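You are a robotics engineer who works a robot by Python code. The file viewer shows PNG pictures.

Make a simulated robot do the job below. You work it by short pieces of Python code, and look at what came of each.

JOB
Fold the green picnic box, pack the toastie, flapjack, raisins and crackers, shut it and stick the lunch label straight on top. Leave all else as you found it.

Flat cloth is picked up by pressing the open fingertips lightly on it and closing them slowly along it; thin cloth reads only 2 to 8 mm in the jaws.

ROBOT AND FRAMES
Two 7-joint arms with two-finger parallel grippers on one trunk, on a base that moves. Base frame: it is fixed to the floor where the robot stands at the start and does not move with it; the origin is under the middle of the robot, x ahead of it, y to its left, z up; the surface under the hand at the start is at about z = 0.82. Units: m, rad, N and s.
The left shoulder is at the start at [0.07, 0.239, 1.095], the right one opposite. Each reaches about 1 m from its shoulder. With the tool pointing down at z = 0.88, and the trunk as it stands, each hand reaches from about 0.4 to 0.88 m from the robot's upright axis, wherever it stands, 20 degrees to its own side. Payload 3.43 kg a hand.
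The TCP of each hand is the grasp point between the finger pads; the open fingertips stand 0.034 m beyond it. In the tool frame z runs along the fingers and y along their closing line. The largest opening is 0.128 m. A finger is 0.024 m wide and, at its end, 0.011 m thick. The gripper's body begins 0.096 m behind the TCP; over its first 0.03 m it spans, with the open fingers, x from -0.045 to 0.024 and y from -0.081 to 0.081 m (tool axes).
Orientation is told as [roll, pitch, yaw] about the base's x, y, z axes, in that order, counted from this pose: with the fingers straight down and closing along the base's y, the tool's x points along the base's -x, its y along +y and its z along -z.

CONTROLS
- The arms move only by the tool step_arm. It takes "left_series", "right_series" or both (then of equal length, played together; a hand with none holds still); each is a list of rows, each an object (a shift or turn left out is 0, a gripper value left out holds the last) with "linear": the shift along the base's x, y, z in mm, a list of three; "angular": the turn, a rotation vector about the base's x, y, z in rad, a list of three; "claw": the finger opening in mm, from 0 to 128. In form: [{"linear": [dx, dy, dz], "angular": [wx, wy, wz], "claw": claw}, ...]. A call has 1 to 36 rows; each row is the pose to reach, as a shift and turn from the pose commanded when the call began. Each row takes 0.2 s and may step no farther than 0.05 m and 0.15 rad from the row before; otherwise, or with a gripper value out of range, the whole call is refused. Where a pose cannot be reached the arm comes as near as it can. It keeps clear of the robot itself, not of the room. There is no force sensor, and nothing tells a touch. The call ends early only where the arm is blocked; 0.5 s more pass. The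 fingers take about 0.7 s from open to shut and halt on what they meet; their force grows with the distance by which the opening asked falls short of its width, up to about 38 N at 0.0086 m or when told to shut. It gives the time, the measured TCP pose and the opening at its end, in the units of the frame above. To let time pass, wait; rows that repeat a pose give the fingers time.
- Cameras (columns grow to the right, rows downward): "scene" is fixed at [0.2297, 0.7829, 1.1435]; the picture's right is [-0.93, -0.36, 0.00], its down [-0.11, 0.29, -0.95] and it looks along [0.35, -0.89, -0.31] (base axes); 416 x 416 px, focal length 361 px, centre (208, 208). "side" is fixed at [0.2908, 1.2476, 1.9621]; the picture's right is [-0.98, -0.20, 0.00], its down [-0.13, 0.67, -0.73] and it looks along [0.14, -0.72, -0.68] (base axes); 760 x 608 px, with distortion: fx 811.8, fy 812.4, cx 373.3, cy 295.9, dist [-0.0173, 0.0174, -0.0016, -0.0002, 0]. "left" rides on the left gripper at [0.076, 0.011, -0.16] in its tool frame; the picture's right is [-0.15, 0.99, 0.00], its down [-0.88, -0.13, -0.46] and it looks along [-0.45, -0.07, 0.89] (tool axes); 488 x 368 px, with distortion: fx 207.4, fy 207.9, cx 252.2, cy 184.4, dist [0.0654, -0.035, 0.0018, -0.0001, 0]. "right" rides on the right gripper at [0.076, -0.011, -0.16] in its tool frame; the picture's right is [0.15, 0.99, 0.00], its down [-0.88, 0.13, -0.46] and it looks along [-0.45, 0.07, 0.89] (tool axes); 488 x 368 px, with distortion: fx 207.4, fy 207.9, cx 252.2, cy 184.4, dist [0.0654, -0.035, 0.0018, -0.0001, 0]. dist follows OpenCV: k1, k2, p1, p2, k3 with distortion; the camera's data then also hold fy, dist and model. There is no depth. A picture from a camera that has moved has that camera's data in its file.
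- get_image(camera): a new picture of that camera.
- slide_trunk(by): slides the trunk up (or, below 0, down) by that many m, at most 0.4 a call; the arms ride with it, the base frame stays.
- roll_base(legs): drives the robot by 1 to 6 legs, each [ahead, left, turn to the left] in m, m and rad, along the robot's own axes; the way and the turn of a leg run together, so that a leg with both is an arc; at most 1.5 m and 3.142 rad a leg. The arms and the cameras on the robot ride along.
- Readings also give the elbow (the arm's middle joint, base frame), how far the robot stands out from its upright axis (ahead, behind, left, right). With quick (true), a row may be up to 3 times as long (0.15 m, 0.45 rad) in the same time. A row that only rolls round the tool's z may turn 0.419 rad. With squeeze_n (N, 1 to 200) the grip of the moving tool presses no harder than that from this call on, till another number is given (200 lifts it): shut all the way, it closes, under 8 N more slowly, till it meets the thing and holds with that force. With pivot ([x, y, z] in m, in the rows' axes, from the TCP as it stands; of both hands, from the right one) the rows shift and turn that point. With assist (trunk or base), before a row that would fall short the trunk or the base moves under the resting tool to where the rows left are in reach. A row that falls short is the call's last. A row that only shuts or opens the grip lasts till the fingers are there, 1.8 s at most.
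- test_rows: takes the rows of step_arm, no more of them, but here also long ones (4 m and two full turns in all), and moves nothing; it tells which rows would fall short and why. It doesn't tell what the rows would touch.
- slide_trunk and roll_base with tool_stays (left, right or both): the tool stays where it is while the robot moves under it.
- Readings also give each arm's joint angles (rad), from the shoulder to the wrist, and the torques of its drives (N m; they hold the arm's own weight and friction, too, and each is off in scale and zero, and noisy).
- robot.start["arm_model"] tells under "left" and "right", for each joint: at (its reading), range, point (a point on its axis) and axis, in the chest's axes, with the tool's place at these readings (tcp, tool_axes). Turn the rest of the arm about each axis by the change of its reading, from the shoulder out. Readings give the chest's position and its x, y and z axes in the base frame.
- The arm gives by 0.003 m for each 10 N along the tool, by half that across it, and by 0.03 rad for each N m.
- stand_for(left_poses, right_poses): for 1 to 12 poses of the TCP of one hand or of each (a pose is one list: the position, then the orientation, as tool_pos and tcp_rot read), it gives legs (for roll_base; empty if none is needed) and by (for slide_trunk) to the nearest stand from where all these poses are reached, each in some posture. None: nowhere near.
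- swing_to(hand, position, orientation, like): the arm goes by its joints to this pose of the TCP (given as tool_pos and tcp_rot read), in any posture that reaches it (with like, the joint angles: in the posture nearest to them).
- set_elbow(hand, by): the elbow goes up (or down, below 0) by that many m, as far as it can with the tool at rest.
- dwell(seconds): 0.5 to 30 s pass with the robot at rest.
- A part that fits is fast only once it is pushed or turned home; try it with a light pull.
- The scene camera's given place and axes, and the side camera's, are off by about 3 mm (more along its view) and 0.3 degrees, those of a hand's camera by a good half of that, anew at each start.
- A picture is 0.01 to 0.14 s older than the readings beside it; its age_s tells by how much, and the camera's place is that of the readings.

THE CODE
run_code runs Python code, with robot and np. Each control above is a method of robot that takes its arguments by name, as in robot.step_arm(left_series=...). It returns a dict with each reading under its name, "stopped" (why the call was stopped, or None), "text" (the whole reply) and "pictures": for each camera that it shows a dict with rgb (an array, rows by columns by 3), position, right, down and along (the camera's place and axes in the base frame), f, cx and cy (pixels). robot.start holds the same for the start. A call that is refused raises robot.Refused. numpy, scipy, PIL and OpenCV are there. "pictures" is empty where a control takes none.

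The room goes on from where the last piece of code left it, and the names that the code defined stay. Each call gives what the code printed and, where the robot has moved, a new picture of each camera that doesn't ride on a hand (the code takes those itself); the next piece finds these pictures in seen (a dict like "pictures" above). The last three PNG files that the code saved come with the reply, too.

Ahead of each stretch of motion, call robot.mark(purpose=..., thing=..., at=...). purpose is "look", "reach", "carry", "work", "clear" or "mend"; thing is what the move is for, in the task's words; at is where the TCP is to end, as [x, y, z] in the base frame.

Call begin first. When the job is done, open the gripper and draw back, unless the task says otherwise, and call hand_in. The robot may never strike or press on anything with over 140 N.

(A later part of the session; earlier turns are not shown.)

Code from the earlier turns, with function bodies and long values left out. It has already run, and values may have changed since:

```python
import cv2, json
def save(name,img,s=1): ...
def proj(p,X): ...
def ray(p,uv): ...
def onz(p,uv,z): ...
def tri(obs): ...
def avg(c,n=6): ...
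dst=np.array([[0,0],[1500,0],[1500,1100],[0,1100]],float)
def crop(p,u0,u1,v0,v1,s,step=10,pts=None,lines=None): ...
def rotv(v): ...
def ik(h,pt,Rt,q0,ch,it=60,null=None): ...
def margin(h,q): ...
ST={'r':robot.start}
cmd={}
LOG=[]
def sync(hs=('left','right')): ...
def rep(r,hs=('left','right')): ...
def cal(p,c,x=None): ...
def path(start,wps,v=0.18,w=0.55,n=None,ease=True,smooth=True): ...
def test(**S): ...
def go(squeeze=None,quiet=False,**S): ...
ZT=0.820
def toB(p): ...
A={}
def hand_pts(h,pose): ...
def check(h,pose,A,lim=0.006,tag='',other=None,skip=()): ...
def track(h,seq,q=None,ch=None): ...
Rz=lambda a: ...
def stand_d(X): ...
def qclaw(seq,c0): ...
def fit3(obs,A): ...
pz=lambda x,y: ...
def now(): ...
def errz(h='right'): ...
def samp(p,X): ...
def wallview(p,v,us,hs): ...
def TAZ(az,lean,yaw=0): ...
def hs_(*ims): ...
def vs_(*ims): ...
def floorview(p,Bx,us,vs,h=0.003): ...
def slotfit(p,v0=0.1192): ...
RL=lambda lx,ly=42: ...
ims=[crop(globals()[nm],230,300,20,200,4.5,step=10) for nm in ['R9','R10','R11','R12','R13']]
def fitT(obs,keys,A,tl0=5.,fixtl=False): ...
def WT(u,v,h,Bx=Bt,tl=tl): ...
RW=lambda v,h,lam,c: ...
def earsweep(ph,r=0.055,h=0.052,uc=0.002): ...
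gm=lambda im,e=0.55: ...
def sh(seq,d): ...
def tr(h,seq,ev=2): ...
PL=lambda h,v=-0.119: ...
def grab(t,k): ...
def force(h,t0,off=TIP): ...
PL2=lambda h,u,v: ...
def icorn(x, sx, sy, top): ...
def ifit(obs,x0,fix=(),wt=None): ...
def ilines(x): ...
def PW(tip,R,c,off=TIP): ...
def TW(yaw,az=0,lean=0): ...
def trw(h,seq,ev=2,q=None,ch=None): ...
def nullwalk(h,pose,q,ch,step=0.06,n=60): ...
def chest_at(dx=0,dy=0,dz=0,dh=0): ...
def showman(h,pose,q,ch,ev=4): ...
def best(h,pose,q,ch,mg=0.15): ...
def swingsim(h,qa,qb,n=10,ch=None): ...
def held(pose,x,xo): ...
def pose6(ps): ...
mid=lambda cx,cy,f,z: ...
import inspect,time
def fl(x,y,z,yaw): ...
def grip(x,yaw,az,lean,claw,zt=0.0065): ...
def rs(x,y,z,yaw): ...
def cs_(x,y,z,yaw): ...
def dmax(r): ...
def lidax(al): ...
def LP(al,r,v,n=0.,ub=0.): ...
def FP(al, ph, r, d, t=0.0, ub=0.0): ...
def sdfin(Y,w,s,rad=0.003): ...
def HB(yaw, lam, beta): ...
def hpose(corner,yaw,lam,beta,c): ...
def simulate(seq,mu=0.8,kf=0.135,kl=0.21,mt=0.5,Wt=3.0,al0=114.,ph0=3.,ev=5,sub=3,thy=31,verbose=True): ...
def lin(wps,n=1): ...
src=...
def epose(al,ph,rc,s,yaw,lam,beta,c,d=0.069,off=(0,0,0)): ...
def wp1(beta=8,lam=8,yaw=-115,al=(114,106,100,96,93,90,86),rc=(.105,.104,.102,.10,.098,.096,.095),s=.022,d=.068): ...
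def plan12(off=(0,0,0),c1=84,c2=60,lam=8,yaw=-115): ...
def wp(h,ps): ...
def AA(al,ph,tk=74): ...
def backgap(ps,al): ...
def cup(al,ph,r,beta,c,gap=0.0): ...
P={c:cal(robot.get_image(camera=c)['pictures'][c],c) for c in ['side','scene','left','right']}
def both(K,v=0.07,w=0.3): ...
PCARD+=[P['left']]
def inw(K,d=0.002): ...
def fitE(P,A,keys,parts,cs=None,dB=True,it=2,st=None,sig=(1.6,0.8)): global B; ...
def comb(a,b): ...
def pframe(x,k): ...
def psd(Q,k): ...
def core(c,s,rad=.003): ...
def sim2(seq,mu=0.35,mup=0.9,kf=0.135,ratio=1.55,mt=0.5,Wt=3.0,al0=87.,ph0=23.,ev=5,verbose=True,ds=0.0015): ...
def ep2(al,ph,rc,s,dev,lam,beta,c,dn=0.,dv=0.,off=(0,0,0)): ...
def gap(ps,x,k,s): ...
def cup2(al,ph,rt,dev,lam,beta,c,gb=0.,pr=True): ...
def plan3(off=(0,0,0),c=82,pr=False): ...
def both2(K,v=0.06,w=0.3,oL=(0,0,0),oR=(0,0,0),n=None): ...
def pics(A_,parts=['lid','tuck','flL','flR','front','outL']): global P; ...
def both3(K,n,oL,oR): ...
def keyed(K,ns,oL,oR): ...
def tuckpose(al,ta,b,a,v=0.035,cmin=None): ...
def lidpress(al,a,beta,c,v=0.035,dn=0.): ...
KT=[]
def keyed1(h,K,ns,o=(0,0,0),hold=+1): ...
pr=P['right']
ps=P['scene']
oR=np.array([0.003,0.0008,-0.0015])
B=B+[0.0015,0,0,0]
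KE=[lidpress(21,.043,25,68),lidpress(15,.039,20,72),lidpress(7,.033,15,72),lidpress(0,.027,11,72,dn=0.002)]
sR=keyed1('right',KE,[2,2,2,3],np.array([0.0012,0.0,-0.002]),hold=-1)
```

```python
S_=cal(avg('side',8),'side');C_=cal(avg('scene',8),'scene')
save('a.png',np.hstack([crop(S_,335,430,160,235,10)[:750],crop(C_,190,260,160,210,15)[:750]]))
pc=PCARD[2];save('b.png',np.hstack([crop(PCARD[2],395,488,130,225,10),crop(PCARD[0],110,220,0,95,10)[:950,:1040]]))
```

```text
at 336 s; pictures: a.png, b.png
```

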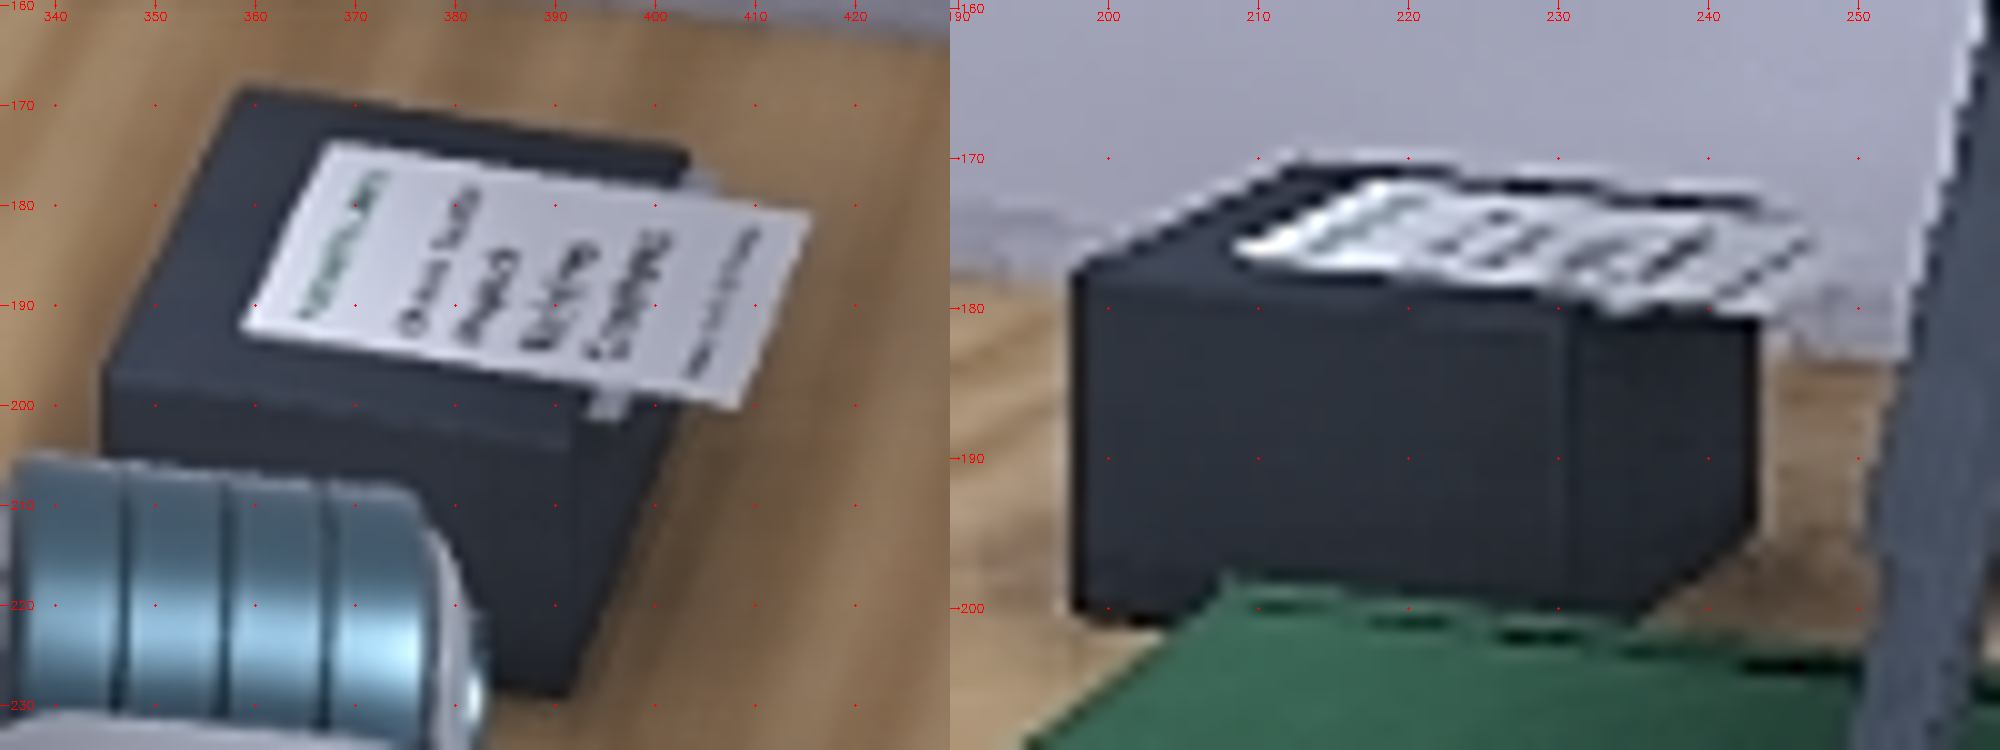

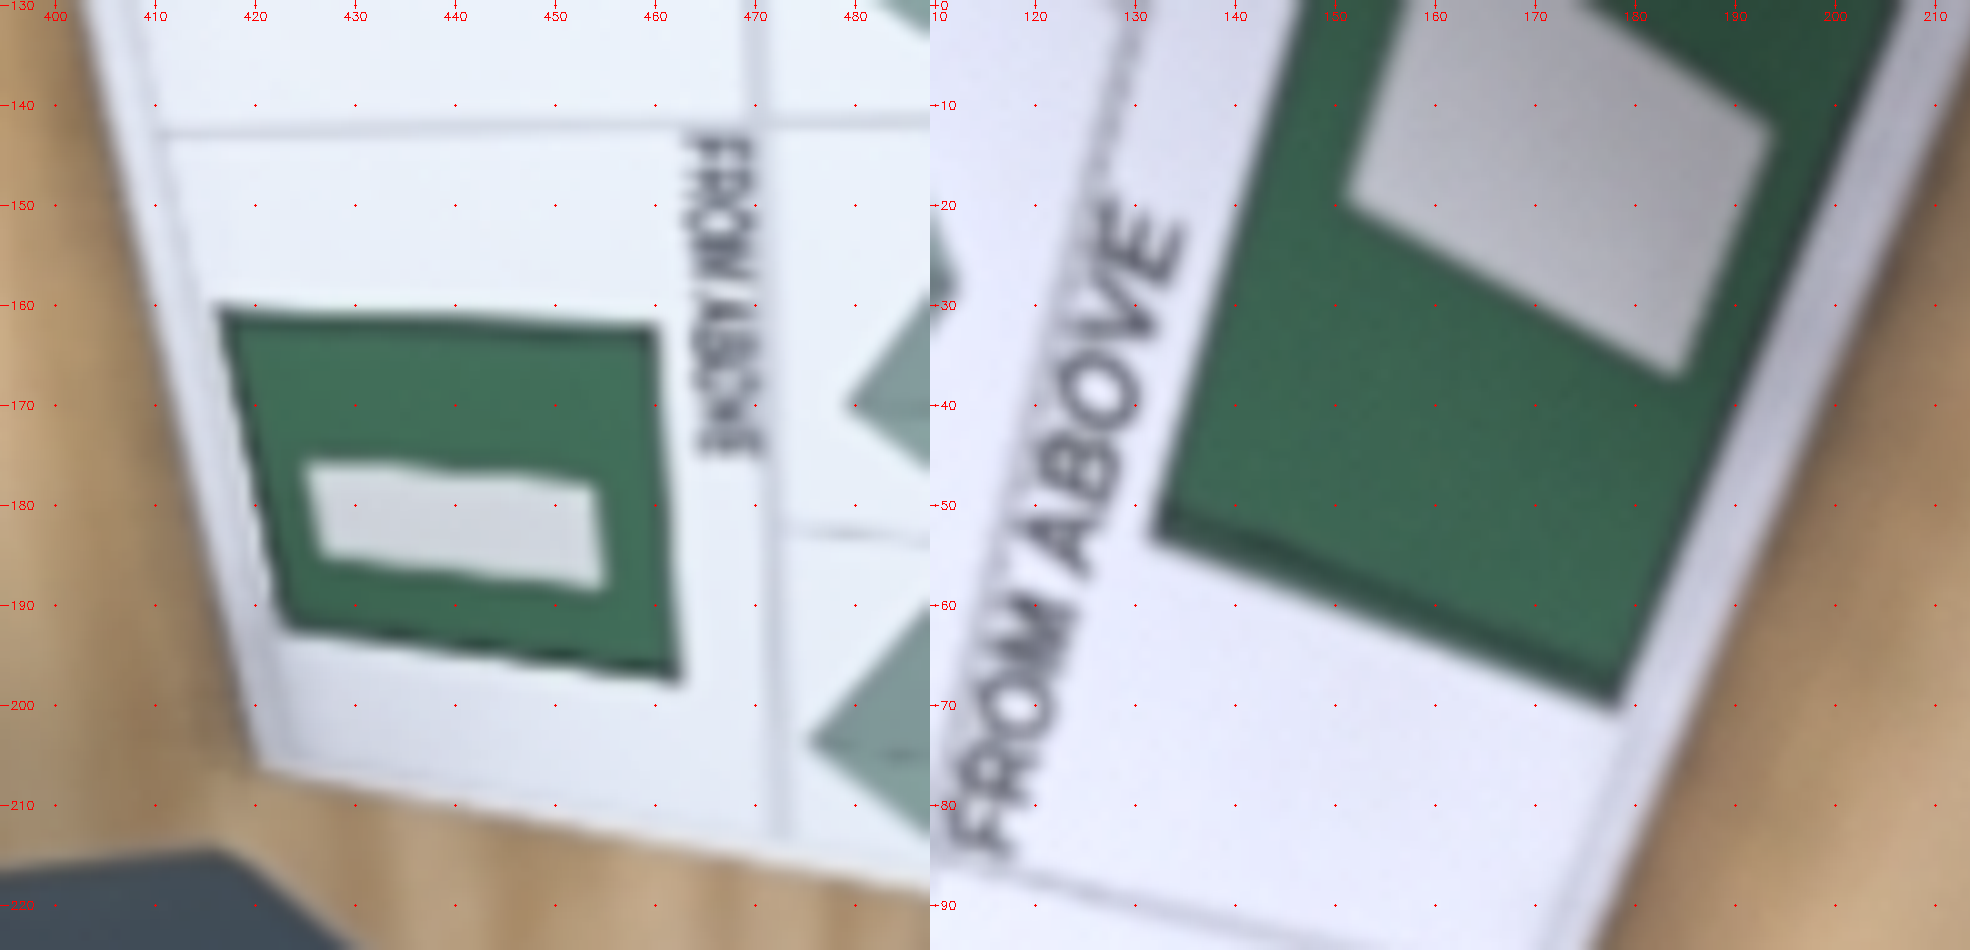

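```python
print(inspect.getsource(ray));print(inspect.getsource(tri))
def und(p,uv):
    d=ray(p,uv);d=d[1] if isinstance(d,tuple) else d;R=np.array([p['right'],p['down'],p['along']]);q=R@d;return q[:2]/q[2]
p=PCARD[2]
src=np.array([und(p,uv) for uv in [(416.3,160.0),(460.3,161.8),(462.8,198.0),(422.8,192.5)]],np.float32);dst=np.array([(-83,127),(83,127),(83,-127),(-83,-127)],np.float32)
Hh=cv2.getPerspectiveTransform(src,dst)
print(cv2.perspectiveTransform(np.array([[und(p,uv) for uv in [(424.8,175.5),(453.8,177.8),(455.2,188.5),(426.6,185.0)]]],np.float32),Hh).round(1))
# card plane from the box drawing's corners seen by two hand cameras
X1=tri([(PCARD[2],(416.3,160.0)),(PCARD[0],(178.5,71))]);X2=tri([(PCARD[2],(460.3,161.8)),(PCARD[0],(131.3,53.7))]);print(X1,X2)
X1=np.array(X1[0] if isinstance(X1,tuple) else X1);X2=np.array(X2[0] if isinstance(X2,tuple) else X2)
up=(X2-X1)/np.linalg.norm(X2-X1);ims=[]
for p in (PCARD[0],PCARD[1],PCARD[2],S_):
    s,t=np.meshgrid(np.linspace(-0.27,0.16,900),np.linspace(0.30,-0.03,690));X=X1+s[...,None]*np.array([0,-1.,0])+t[...,None]*up
    uv=proj(p,X.reshape(-1,3)).reshape(690,900,2).astype(np.float32);ims.append(cv2.remap(p['rgb'],uv[...,0],uv[...,1],cv2.INTER_CUBIC))
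save('a.png',np.vstack([np.hstack(ims[:2]),np.hstack(ims[2:])]))
```

```text
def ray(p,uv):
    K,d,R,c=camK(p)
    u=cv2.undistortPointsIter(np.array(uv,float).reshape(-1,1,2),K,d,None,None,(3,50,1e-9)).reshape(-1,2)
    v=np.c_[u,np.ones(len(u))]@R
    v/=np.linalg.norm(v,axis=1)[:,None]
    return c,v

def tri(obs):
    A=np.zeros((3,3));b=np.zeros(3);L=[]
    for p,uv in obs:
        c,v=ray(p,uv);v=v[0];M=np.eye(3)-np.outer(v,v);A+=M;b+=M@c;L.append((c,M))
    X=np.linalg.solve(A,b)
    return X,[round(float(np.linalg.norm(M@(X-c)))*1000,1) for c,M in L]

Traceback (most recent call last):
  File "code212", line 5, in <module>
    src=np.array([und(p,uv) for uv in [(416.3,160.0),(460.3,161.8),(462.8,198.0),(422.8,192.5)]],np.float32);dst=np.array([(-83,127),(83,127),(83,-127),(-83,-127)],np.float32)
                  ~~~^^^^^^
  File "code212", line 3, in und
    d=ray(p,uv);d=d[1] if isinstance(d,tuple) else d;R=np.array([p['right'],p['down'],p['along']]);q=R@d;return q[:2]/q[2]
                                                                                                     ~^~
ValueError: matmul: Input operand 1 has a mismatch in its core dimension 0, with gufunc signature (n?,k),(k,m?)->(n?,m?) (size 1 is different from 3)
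at 336 s; pictures: none, as the robot has not moved
```

```python
def und(p,uv):
    R=np.array([p['right'],p['down'],p['along']]);q=R@ray(p,uv)[1][0];return q[:2]/q[2]
p=PCARD[2]
src=np.array([und(p,uv) for uv in [(416.3,160.0),(460.3,161.8),(462.8,198.0),(422.8,192.5)]],np.float32);dst=np.array([(-83,127),(83,127),(83,-127),(-83,-127)],np.float32)
Hh=cv2.getPerspectiveTransform(src,dst)
print(cv2.perspectiveTransform(np.array([[und(p,uv) for uv in [(424.8,175.5),(453.8,177.8),(455.2,188.5),(426.6,185.0)]]],np.float32),Hh).round(1))
X1=tri([(PCARD[2],(416.3,160.0)),(PCARD[0],(178.5,71))]);X2=tri([(PCARD[2],(460.3,161.8)),(PCARD[0],(131.3,53.7))]);print(X1,X2)
X1=X1[0];X2=X2[0]
up=(X2-X1)/np.linalg.norm(X2-X1);ims=[]
for p in (PCARD[0],PCARD[1],PCARD[2],S_):
    s,t=np.meshgrid(np.linspace(-0.27,0.16,900),np.linspace(0.30,-0.03,690));X=X1+s[...,None]*np.array([0,-1.,0])+t[...,None]*up
    uv=proj(p,X.reshape(-1,3)).reshape(690,900,2).astype(np.float32);ims.append(cv2.remap(p['rgb'],uv[...,0],uv[...,1],cv2.INTER_CUBIC))
save('a.png',np.vstack([np.hstack(ims[:2]),np.hstack(ims[2:])]))
```

```text
[[[-59.2  15.8]
  [ 55.3  17.1]
  [ 56.8 -60.7]
  [-59.  -58.8]]]
(array([ 0.854, -0.009,  0.835]), [1.4, 1.4]) (array([ 0.887, -0.009,  0.895]), [1.3, 1.3])
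at 336 s; pictures: a.png
```

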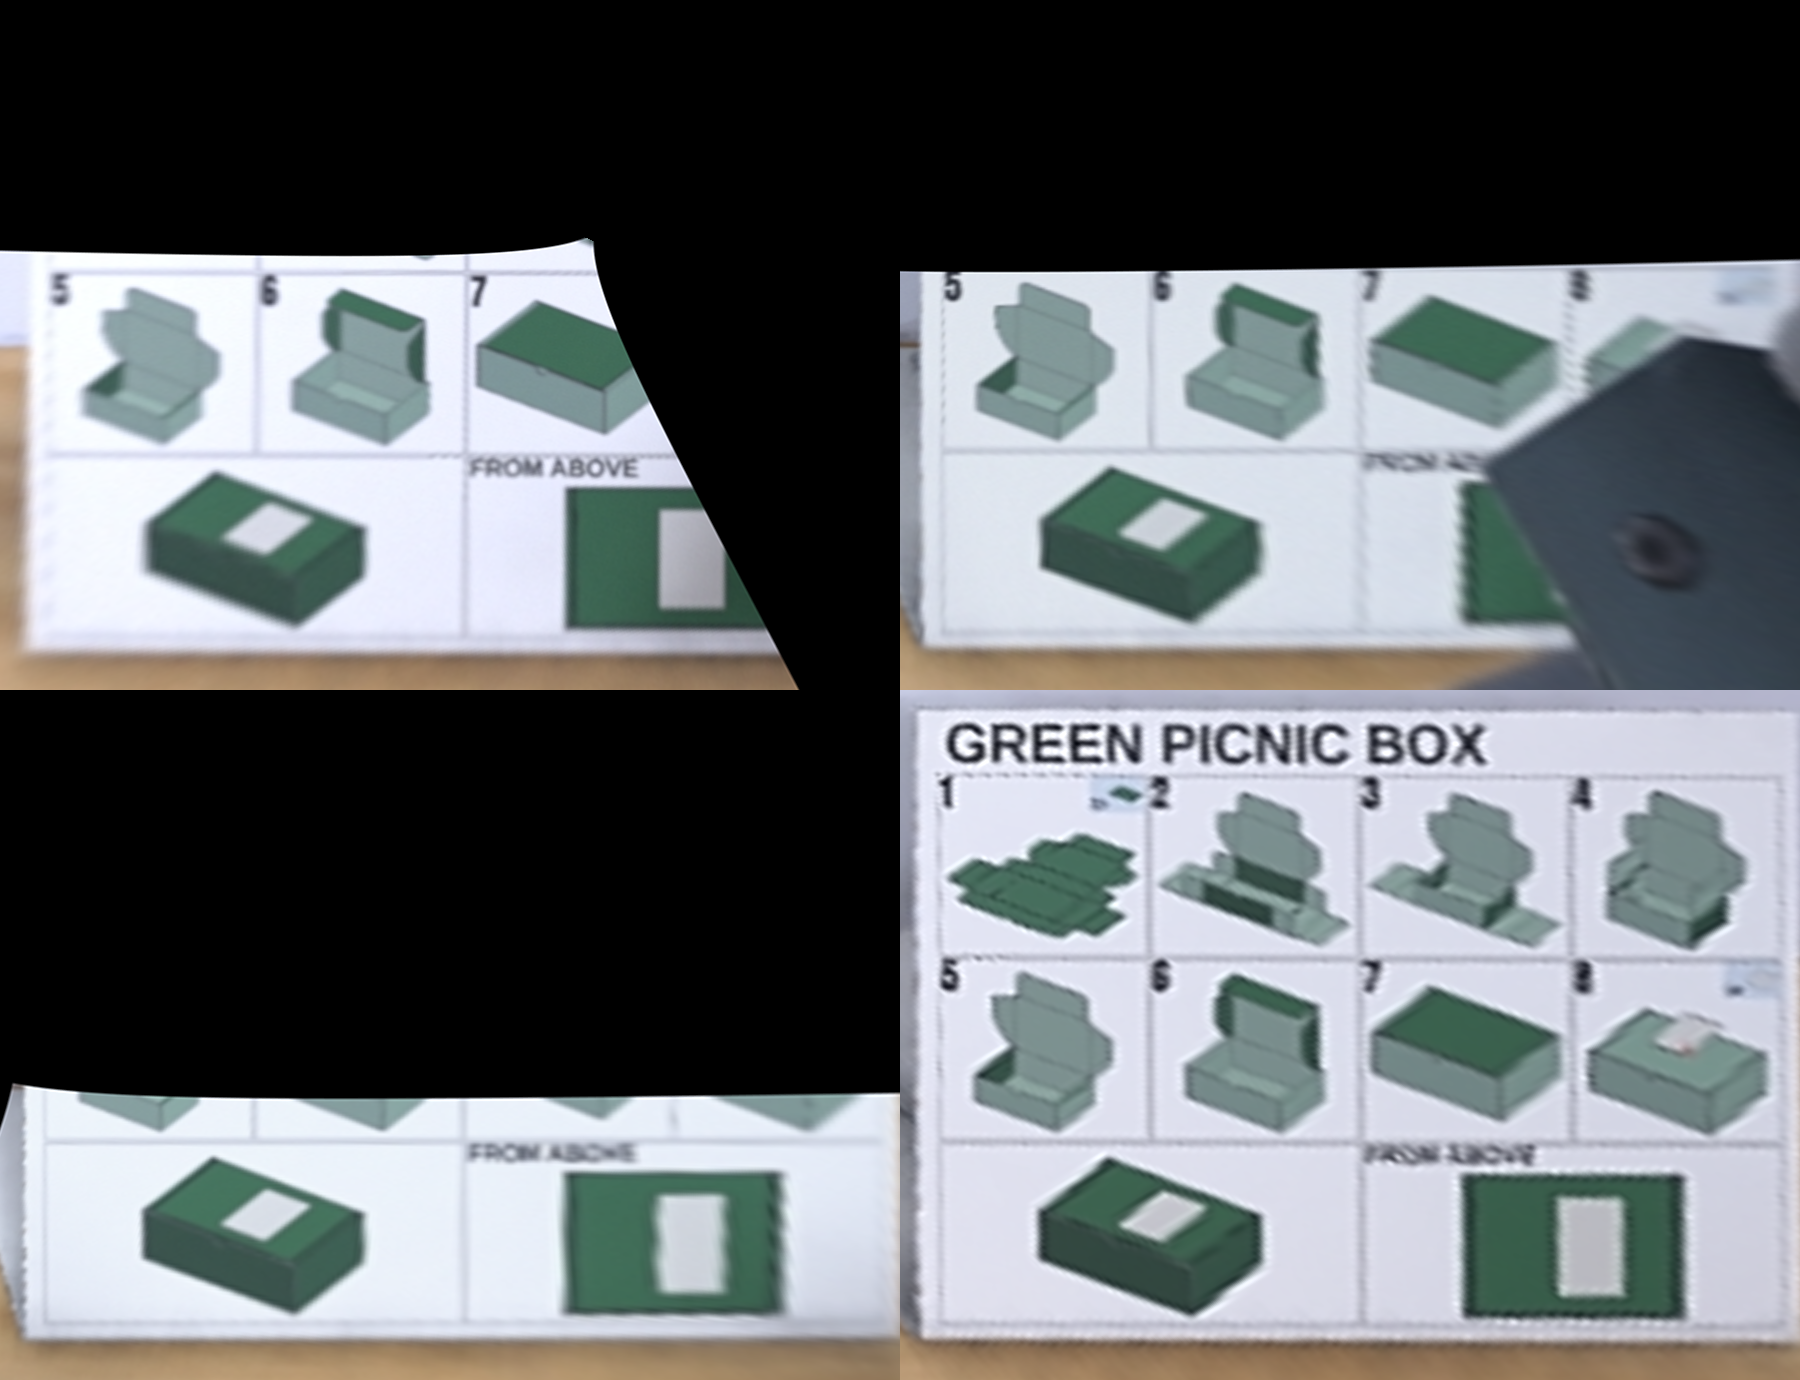

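```python
LC=np.array([[.5025,-.2075],[.4987,-.284],[.6157,-.2137],[.614,-.291]]);ZL=0.894
lyaw=np.arctan2(*((LC[2]+LC[3]-LC[0]-LC[1])[::-1]));lnear=(LC[0]+LC[1])/2;print(np.degrees(lyaw),lnear)
def RL(yaw,p): return Rz(yaw)@rotv([0,-np.radians(90-p),0])@TW(90,0,0)
def ltip(x,y,z,yaw,p,c): R=RL(yaw,p);return [np.array([x,y,z])-0.034*R[:,2],R,c]
pp=12
up1=[cmd['right'][0]+[-0.005,0,0.035],cmd['right'][1],cmd['right'][2]]
way=[ltip(0.40,0.0,0.95,0,55,60),ltip(0.43,-0.17,0.925,lyaw,28,40),ltip(0.465,lnear[1],0.903,lyaw,pp,30),ltip(0.516,lnear[1],0.894,lyaw,pp,30),ltip(0.46,lnear[1],0.95,lyaw,pp,0),ltip(0.41,-0.05,0.975,0,pp,0),ltip(0.403,0.127,0.97,B[2],pp,0),ltip(0.403,0.127,0.916,B[2],pp,0)]
seqR=path(up1,way,v=0.2)
lp=[PW((0.47,0.127,0.94),TW(-90,45,20),0),PW((0.47,0.127,0.902),TW(-90,45,20),0),PW((0.40,0.127,0.902),TW(-90,45,20),0)]
seqL=path(cmd['left'],lp,v=0.2)
for dx,dz in ((0,0),(-0.12,0),(-0.2,0),(-0.28,0),(-0.2,-0.1),(-0.28,-0.1),(-0.28,-0.2)):
    ch=chest_at(dx=dx,dz=dz);o=[]
    for h,p0,seq in (('right',up1,seqR),('left',cmd['left'],seqL)):
        q=np.array(ST['r'][h+'_joint angles'])
        for t in np.linspace(0,1,8): q=ik(h,p0[0],p0[1],q,chest_at(dx=dx*t,dz=dz*t),30)[0]
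        T=track(h,seq,q,ch);mg=np.array([margin(h,t[0]) for t in T])
        print(dx,dz,h,'err %.4f'%max(t[1] for t in T),'margins',mg.min(0).round(2),'elbow ymin %.3f zmin %.3f'%(min(t[2][1] for t in T),min(t[2][2] for t in T)),'end q',T[-1][0].round(2),T[-1][2].round(2))
```

```text
-3.306191117451343 [ 0.501 -0.246]
0 0 right err 0.0012 margins [1.59 0.72 0.12 0.   1.77 0.   2.05] elbow ymin -0.437 zmin 1.052 end q [ 0.44  0.32 -2.03  1.9  -1.02 -1.93  0.24] [ 0.26 -0.18  1.05]
0 0 left err 0.0002 margins [1.9  0.73 1.09 0.41 1.59 0.52 2.56] elbow ymin 0.512 zmin 1.162 end q [ 0.84  0.36 -1.47  1.89  1.15 -1.39 -0.12] [0.41 0.53 1.16]
-0.12 0 right err 0.0001 margins [1.75 0.74 0.52 0.21 1.9  0.19 2.12] elbow ymin -0.440 zmin 1.087 end q [ 0.6   0.34 -1.93  1.81 -0.83 -1.75  0.31] [ 0.21 -0.19  1.09]
-0.12 0 left err 0.0000 margins [1.82 0.61 1.13 0.8  1.46 0.58 2.29] elbow ymin 0.463 zmin 1.196 end q [ 0.96  0.29 -1.43  1.53  1.31 -1.37 -0.4 ] [0.32 0.5  1.2 ]
-0.2 0 right err 0.0001 margins [1.8  0.75 0.69 0.39 1.94 0.38 2.14] elbow ymin -0.427 zmin 1.099 end q [ 0.65  0.35 -1.81  1.7  -0.77 -1.56  0.31] [ 0.14 -0.19  1.1 ]
-0.2 0 left err 0.0001 margins [1.78 0.46 1.14 0.8  1.4  0.58 2.09] elbow ymin 0.398 zmin 1.216 end q [ 1.02  0.19 -1.4   1.22  1.39 -1.37 -0.62] [0.26 0.46 1.22]
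-0.28 0 right err 0.0001 margins [1.77 0.73 0.79 0.6  1.92 0.57 2.14] elbow ymin -0.406 zmin 1.107 end q [ 0.68  0.32 -1.68  1.55 -0.73 -1.37  0.31] [ 0.08 -0.18  1.11]
-0.28 0 left err 0.0383 margins [1.72 0.12 1.16 0.   1.32 0.57 1.67] elbow ymin 0.257 zmin 1.281 end q [ 1.16 -0.28 -1.36  0.03  1.55 -1.41 -1.33] [0.19 0.26 1.28]
-0.2 -0.1 right err 0.0001 margins [1.69 0.79 0.74 0.2  1.86 0.22 2.35] elbow ymin -0.459 zmin 1.034 end q [ 0.76  0.39 -1.79  1.99 -0.67 -1.71  0.14] [ 0.18 -0.21  1.03]
-0.2 -0.1 left err 0.0000 margins [1.65 0.54 1.19 1.02 1.33 0.46 2.13] elbow ymin 0.432 zmin 1.163 end q [ 1.14  0.24 -1.36  1.39  1.47 -1.48 -0.49] [0.28 0.48 1.16]
-0.28 -0.1 right err 0.0002 margins [1.65 0.79 0.85 0.42 1.8  0.42 2.39] elbow ymin -0.439 zmin 1.050 end q [ 0.81  0.38 -1.69  1.83 -0.59 -1.52  0.16] [ 0.11 -0.2   1.05]
-0.28 -0.1 left err 0.0482 margins [1.61 0.11 1.2  0.   1.32 0.42 1.7 ] elbow ymin 0.251 zmin 1.234 end q [ 1.3  -0.29 -1.32  0.03  1.54 -1.58 -1.29] [0.21 0.25 1.23]
-0.28 -0.2 right err 0.0002 margins [1.53 0.81 0.91 0.23 1.65 0.27 2.62] elbow ymin -0.461 zmin 0.998 end q [ 0.96  0.41 -1.66  2.05 -0.44 -1.67  0.04] [ 0.15 -0.21  1.  ]
-0.28 -0.2 left err 0.0000 margins [1.49 0.35 1.24 0.54 1.27 0.33 1.91] elbow ymin 0.355 zmin 1.133 end q [ 1.31  0.15 -1.29  1.11  1.58 -1.62 -0.64] [0.23 0.44 1.13]
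at 336 s; pictures: none, as the robot has not moved
```

```python
for dx,dy,dz in ((-0.15,0.1,0),(-0.2,0.08,0),(-0.2,0.12,0),(-0.18,0.15,0),(-0.2,0.12,0.02)):
    ch=chest_at(dx=dx,dy=dy,dz=dz)
    for h,p0,seq in (('right',up1,seqR),('left',cmd['left'],seqL)):
        q=np.array(ST['r'][h+'_joint angles'])
        for t in np.linspace(0,1,8): q=ik(h,p0[0],p0[1],q,chest_at(dx=dx*t,dy=dy*t,dz=dz*t),30)[0]
        T=track(h,seq,q,ch);mg=np.array([margin(h,t[0]) for t in T])
        print(dx,dy,dz,h,'err %.4f'%max(t[1] for t in T),'margins',mg.min(0).round(2),'elbow ymin %.3f zmin %.3f'%(min(t[2][1] for t in T),min(t[2][2] for t in T)),'end q',T[-1][0].round(2),T[-1][2].round(2))
print([k for k in ST['r']]); print(robot.start.keys())
import re
print(sorted(set(re.findall(r'heading[^\]]*\]',' '.join(LOG))))[:5])
```

```text
-0.15 0.1 0 right err 0.0001 margins [1.69 0.99 0.7  0.26 1.75 0.43 1.94] elbow ymin -0.366 zmin 1.109 end q [ 0.53  0.59 -1.77  1.88 -0.92 -1.53  0.33] [ 0.14 -0.18  1.11]
-0.15 0.1 0 left err 0.0001 margins [1.8  0.33 1.13 0.85 1.49 0.58 2.31] elbow ymin 0.442 zmin 1.199 end q [ 0.98  0.03 -1.4   1.22  1.3  -1.38 -0.46] [0.31 0.49 1.2 ]
-0.2 0.08 0 right err 0.0001 margins [1.72 0.93 0.75 0.38 1.78 0.51 1.99] elbow ymin -0.373 zmin 1.107 end q [ 0.57  0.53 -1.7   1.79 -0.86 -1.44  0.31] [ 0.1  -0.18  1.11]
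-0.2 0.08 0 left err 0.0001 margins [1.77 0.24 1.14 0.52 1.44 0.59 2.07] elbow ymin 0.384 zmin 1.215 end q [ 1.02  0.01 -1.38  1.05  1.35 -1.37 -0.61] [0.27 0.46 1.22]
-0.2 0.12 0 right err 0.0001 margins [1.68 1.02 0.77 0.39 1.68 0.58 1.89] elbow ymin -0.341 zmin 1.116 end q [ 0.53  0.62 -1.64  1.82 -0.9  -1.37  0.33] [ 0.08 -0.18  1.12]
-0.2 0.12 0 left err 0.0577 margins [1.77 0.   0.99 0.   1.07 0.6  1.77] elbow ymin 0.328 zmin 1.266 end q [ 1.11 -0.4  -1.57  0.03  1.8  -1.38 -1.23] [0.24 0.33 1.27]
-0.18 0.15 0 right err 0.0001 margins [1.65 1.09 0.75 0.35 1.62 0.59 1.8 ] elbow ymin -0.319 zmin 1.125 end q [ 0.5   0.69 -1.65  1.86 -0.94 -1.37  0.36] [ 0.09 -0.17  1.13]
-0.18 0.15 0 left err 0.0002 margins [1.78 0.   1.13 0.18 1.46 0.6  1.98] elbow ymin 0.359 zmin 1.217 end q [ 1.01 -0.13 -1.38  0.94  1.32 -1.36 -0.58] [0.28 0.47 1.22]
-0.2 0.12 0.02 right err 0.0001 margins [1.65 1.   0.75 0.43 1.64 0.61 1.83] elbow ymin -0.333 zmin 1.128 end q [ 0.5   0.6  -1.63  1.75 -0.92 -1.34  0.36] [ 0.08 -0.17  1.13]
-0.2 0.12 0.02 left err 0.0215 margins [1.8  0.   0.97 0.12 1.23 0.63 1.9 ] elbow ymin 0.328 zmin 1.260 end q [ 1.1  -0.1  -1.6   0.87  1.55 -1.23 -0.66] [0.27 0.45 1.26]
['stopped', 'text', 'clock', 'left_tool_pos', 'left_tcp_rot', 'left_opening', 'left_joint angles', 'left_joint torques', 'left_elbow', 'right_tool_pos', 'right_tcp_rot', 'right_opening', 'right_joint angles', 'right_joint torques', 'right_elbow', "right joints allow a turn about the tool's z of", 'trunk travel left (down, up)', 'robot x, y, heading', 'stands out', 'chest position', 'chest axes', 'pictures']
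dict_keys(['stopped', 'text', 'clock', 'left_tool_pos', 'left_tcp_rot', 'left_opening', 'left_joint angles', 'left_joint torques', 'left_elbow', 'right_tool_pos', 'right_tcp_rot', 'right_opening', 'right_joint angles', 'right_joint torques', 'right_elbow', 'trunk travel left (down, up)', 'robot x, y, heading', 'stands out', 'chest position', 'chest axes', 'pictures', 'arm_model'])
['heading: [0.0186, 0.1554, 0.004]', 'heading: [0.0187, 0.1554, 0.004]', 'heading: [0.0189, 0.1554, 0.004]', 'heading: [0.0189, 0.1555, 0.004]', 'heading: [0.0189, 0.1555, 0.005]']
at 336 s; pictures: none, as the robot has not moved
```

```python
c0=cmd['right'];up1=[c0[0]+[0.0,-0.012,0.055],rotv([0,-0.12,0])@c0[1],c0[2]]
s1=path(c0,[[c0[0]+[0,-0.001,0.018],c0[1],c0[2]],up1],v=0.12)
robot.mark(purpose='clear',thing='lid of the picnic box',at=up1[0].tolist())
r=go(right=s1)
pics(AA(0,90,90),['lid','front','outL'])
save('b.png',crop({**P['scene'],'rgb':gm(P['scene']['rgb'],.7)},145,295,185,300,8,step=0))
```

```text
left [0.5392, 0.3418, 1.0188] open 0.0 err mm [-0.8  1.8 -1.2] rot [-0.001 -0.004  0.002] 
    q [ 1.06  0.78 -1.47  2.13  0.97 -1.39 -0.49] elbow [0.382 0.683 1.279] tau [22.73  3.49  7.66  2.01 -0.19 -0.6  -0.17]
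right [0.3513, 0.0983, 0.9798] open 71.6 err mm [-1.2 -0.9  1.8] rot [-0.002 -0.002  0.   ] 
    q [ 0.98  0.37 -1.91  2.44  0.52 -1.83  0.5 ] elbow [ 0.433 -0.199  1.195] tau [22.19  2.19  5.94  6.83 -0.35 -0.15  0.18]
  t 337.6 base [0.0306, 0.1639, 0.011] chest [0.0338, 0.1648, 1.4338]
at 338 s; pictures: scene, side, a.png, c.png, b.png
```

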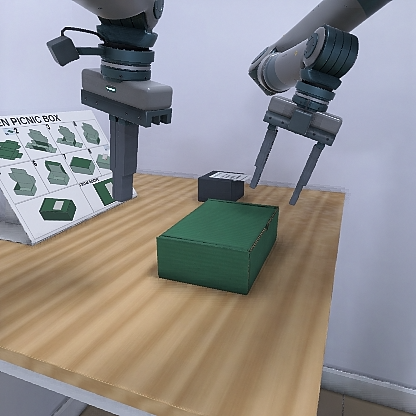

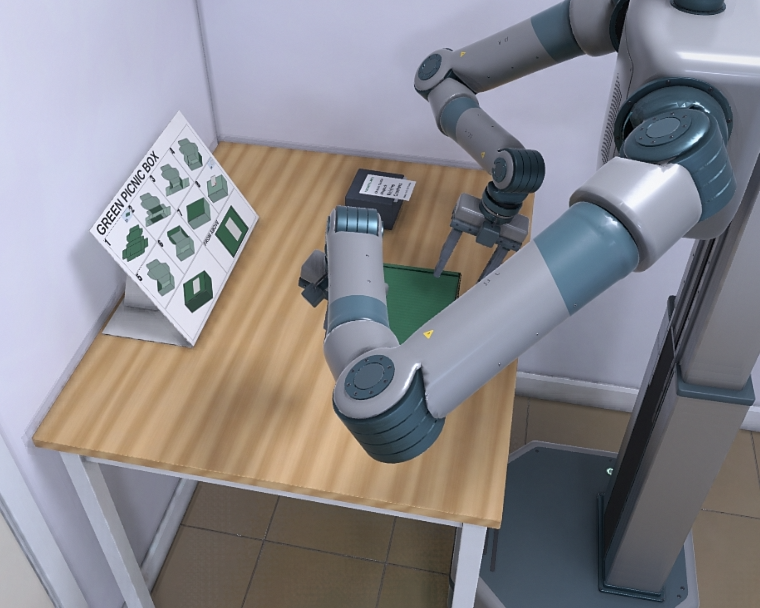

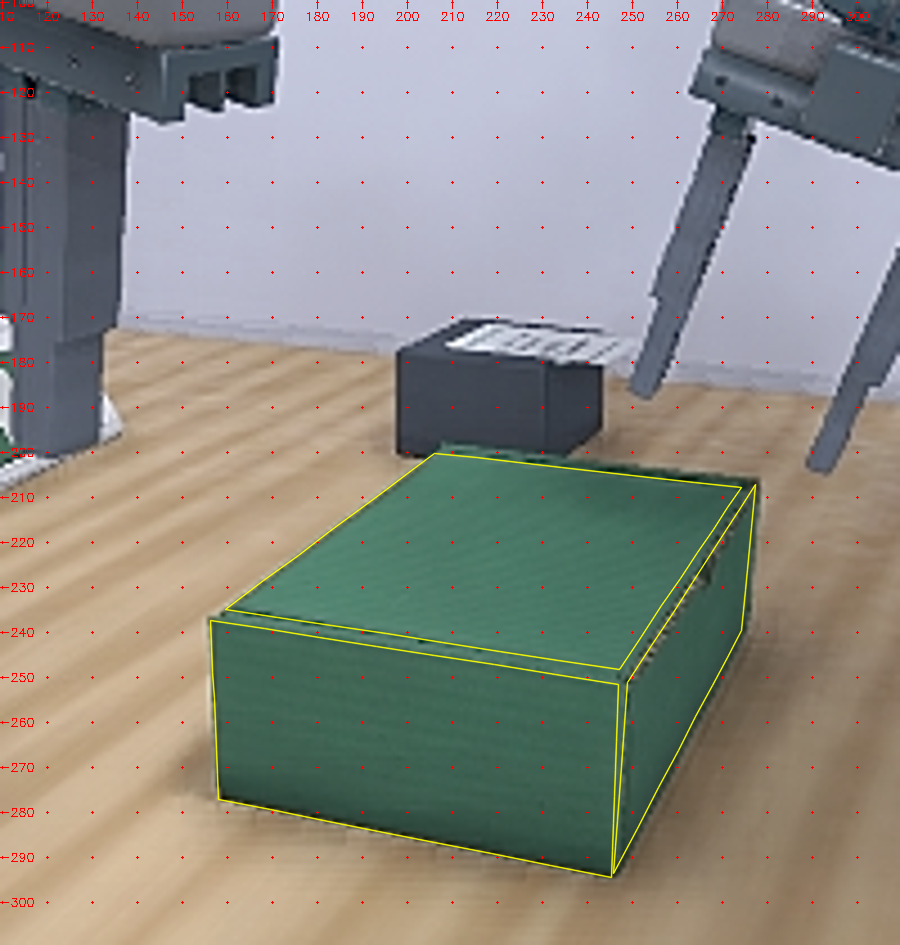

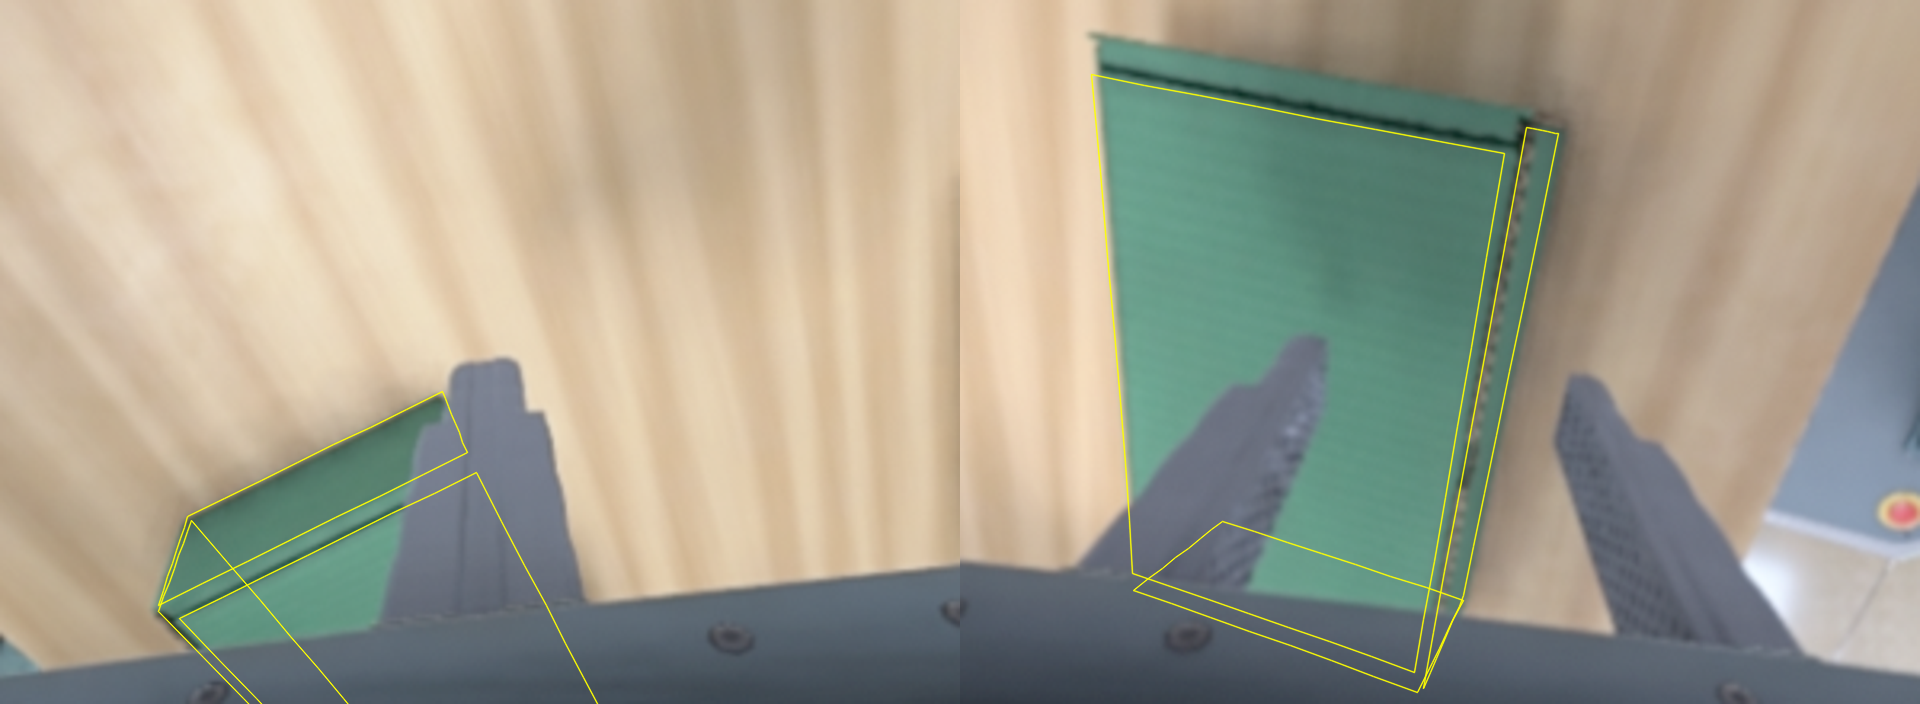

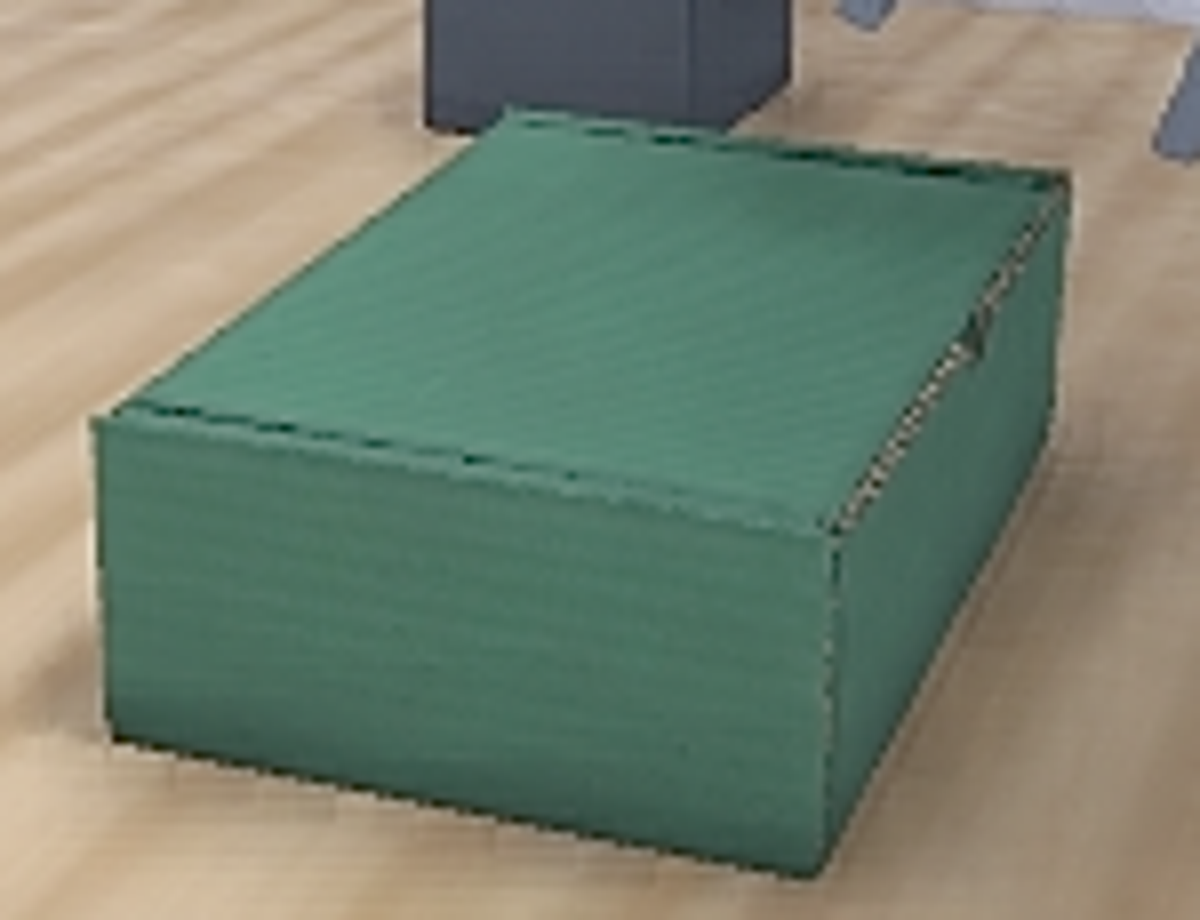

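```python
PB0=dict(P)
robot.mark(purpose='reach',thing='lunch label',at=cmd['right'][0].tolist())
r=robot.roll_base(legs=[[-0.16,0.11,0.0]],tool_stays='both');ST['r']=r;LOG.append(r['text']);rep(r);sync();print(r['stopped'],r['stands out'])
pp=12
pre=ltip(0.468,lnear[1]+0.002,ZL+0.004,lyaw,pp,34)
way=[ltip(0.375,0.0,0.955,0,55,60),ltip(0.41,-0.17,0.93,lyaw,26,44),pre]
seq=qclaw(path(cmd['right'],way,v=0.2),cmd['right'][2]);A.update(AA(0,90,90))
trw('right',seq+path(pre,[ltip(0.516,lnear[1],0.894,lyaw,pp,34)]),2)
for x in seq: check('right',x,A,0.03,'%.0f st %.3f'%(x[2],stand_d(hand_pts('right',x))))
test(right=seq)
```

```text
left [0.5402, 0.342, 1.0181] open 0.0 err mm [ 0.2  2.  -1.9] rot [-0.001 -0.001  0.   ] 
    q [ 1.18  0.4  -1.44  1.52  1.09 -1.35 -0.71] elbow [0.313 0.655 1.279] tau [32.38 -0.29  8.23  1.92 -0.29 -0.72 -0.08]
right [0.3533, 0.0986, 0.9786] open 71.6 err mm [ 0.8 -0.6  0.6] rot [-0.002 -0.002  0.   ] 
    q [ 1.18  0.73 -1.84  2.21  0.69 -1.36  0.08] elbow [ 0.254 -0.226  1.294] tau [25.76  6.74  9.38  3.73 -0.14  0.17  0.16]
  t 342.2 base [-0.1322, 0.2769, 0.004] chest [-0.1236, 0.273, 1.4317]
None [0.723, 0.299, 0.451, 0.579]
0 [0.366 0.081 0.949] 72.0 [ 1.18  0.78 -1.85  2.23  0.61 -1.35  0.08] 0.0 [ 0.24 -0.24  1.3 ] 0.28 ymin -0.243
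2 [0.374 0.009 0.954] 61.1 [ 1.11  0.97 -1.9   2.3   0.25 -1.27  0.11] 0.0 [ 0.18 -0.3   1.3 ] 0.21 ymin -0.302
4 [ 0.385 -0.065  0.952] 57.4 [ 0.99  1.14 -1.92  2.26 -0.14 -1.14  0.22] 0.0 [ 0.11 -0.34  1.31] 0.26 ymin -0.342
6 [ 0.401 -0.138  0.938] 50.6 [ 0.85  1.22 -1.9   2.08 -0.56 -1.03  0.48] 0.0001 [ 0.07 -0.36  1.31] 0.43 ymin -0.357
8 [ 0.428 -0.202  0.919] 39.9 [ 0.73  1.19 -1.87  1.81 -0.92 -1.03  0.82] 0.0 [ 0.06 -0.35  1.29] 0.7 ymin -0.352
10 [ 0.468 -0.244  0.898] 36.0 [ 0.68  1.09 -1.85  1.51 -1.11 -1.06  1.08] 0.0 [ 0.08 -0.33  1.25] 0.72 ymin -0.331
12 [ 0.504 -0.245  0.895] 34.0 [ 0.72  1.05 -1.83  1.43 -1.1  -0.99  1.1 ] 0.0 [ 0.1  -0.32  1.24] 0.73 ymin -0.320
13 [ 0.516 -0.246  0.894] 34.0 [ 0.73  1.03 -1.83  1.4  -1.1  -0.97  1.11] 0.0 [ 0.1  -0.32  1.24] 0.74 ymin -0.316
72 st 0.283 clear
65 st 0.253 clear
61 st 0.223 clear
57 st 0.195 clear
57 st 0.166 clear
51 st 0.138 clear
51 st 0.114 clear
44 st 0.096 clear
40 st 0.076 clear
36 st 0.048 clear
36 st 0.033 clear
TEST 11 rows: every row is in reach
at 342 s; pictures: scene, side
```

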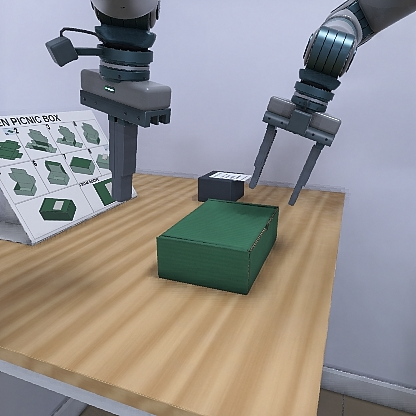

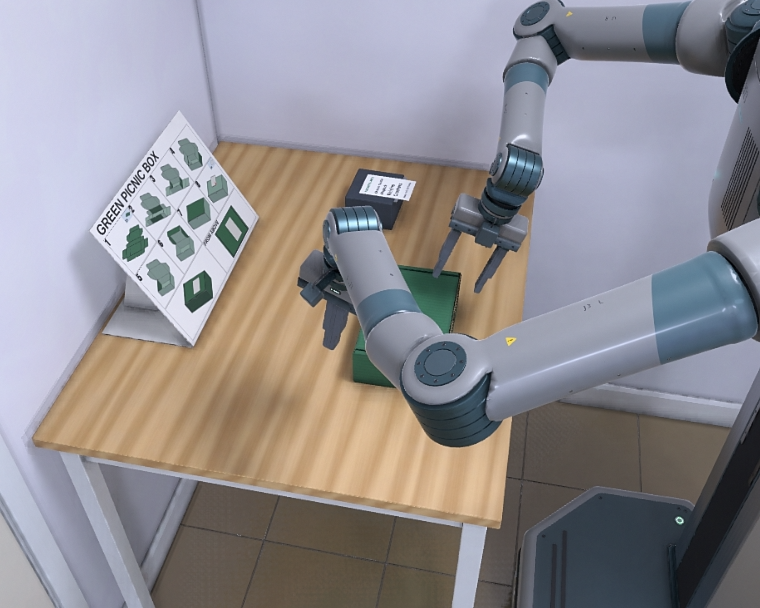

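```python
robot.mark(purpose='reach',thing='lunch label',at=pre[0].tolist())
r=go(right=seq);print(r['stands out'])
P={c:cal(avg(c,6),c) for c in ['side','scene','right']}
LL_=[[np.r_[LC[i],ZL] for i in (0,1,3,2,0)]]
save('a.png',crop(P['right'],0,488,0,368,2,step=0,lines=LL_));save('b.png',crop(P['right'],210,300,70,220,7))
save('c.png',np.hstack([crop(P['side'],345,455,160,235,8,lines=LL_),crop(P['scene'],200,290,155,205,12,lines=LL_)]))
```

```text
left [0.5398, 0.3418, 1.0183] open 0.0 err mm [-0.4 -0.2  0.2] rot [0. 0. 0.] 
    q [ 1.18  0.4  -1.44  1.52  1.09 -1.35 -0.71] elbow [0.313 0.653 1.278] tau [31.92 -0.47  8.54  1.72 -0.38 -0.51 -0.21]
right [0.4348, -0.2407, 0.9056] open 35.5 err mm [0.  1.1 0.5] rot [0.    0.001 0.003] 
    q [ 0.69  1.09 -1.86  1.52 -1.11 -1.06  1.08] elbow [ 0.076 -0.329  1.252] tau [15.14 20.58  6.13  0.6  -0.21 -0.75  0.21]
  t 345.6 base [-0.1321, 0.2769, 0.004] chest [-0.1254, 0.2724, 1.4325]
[0.722, 0.299, 0.45, 0.682]
at 346 s; pictures: scene, side, a.png, b.png, c.png
```

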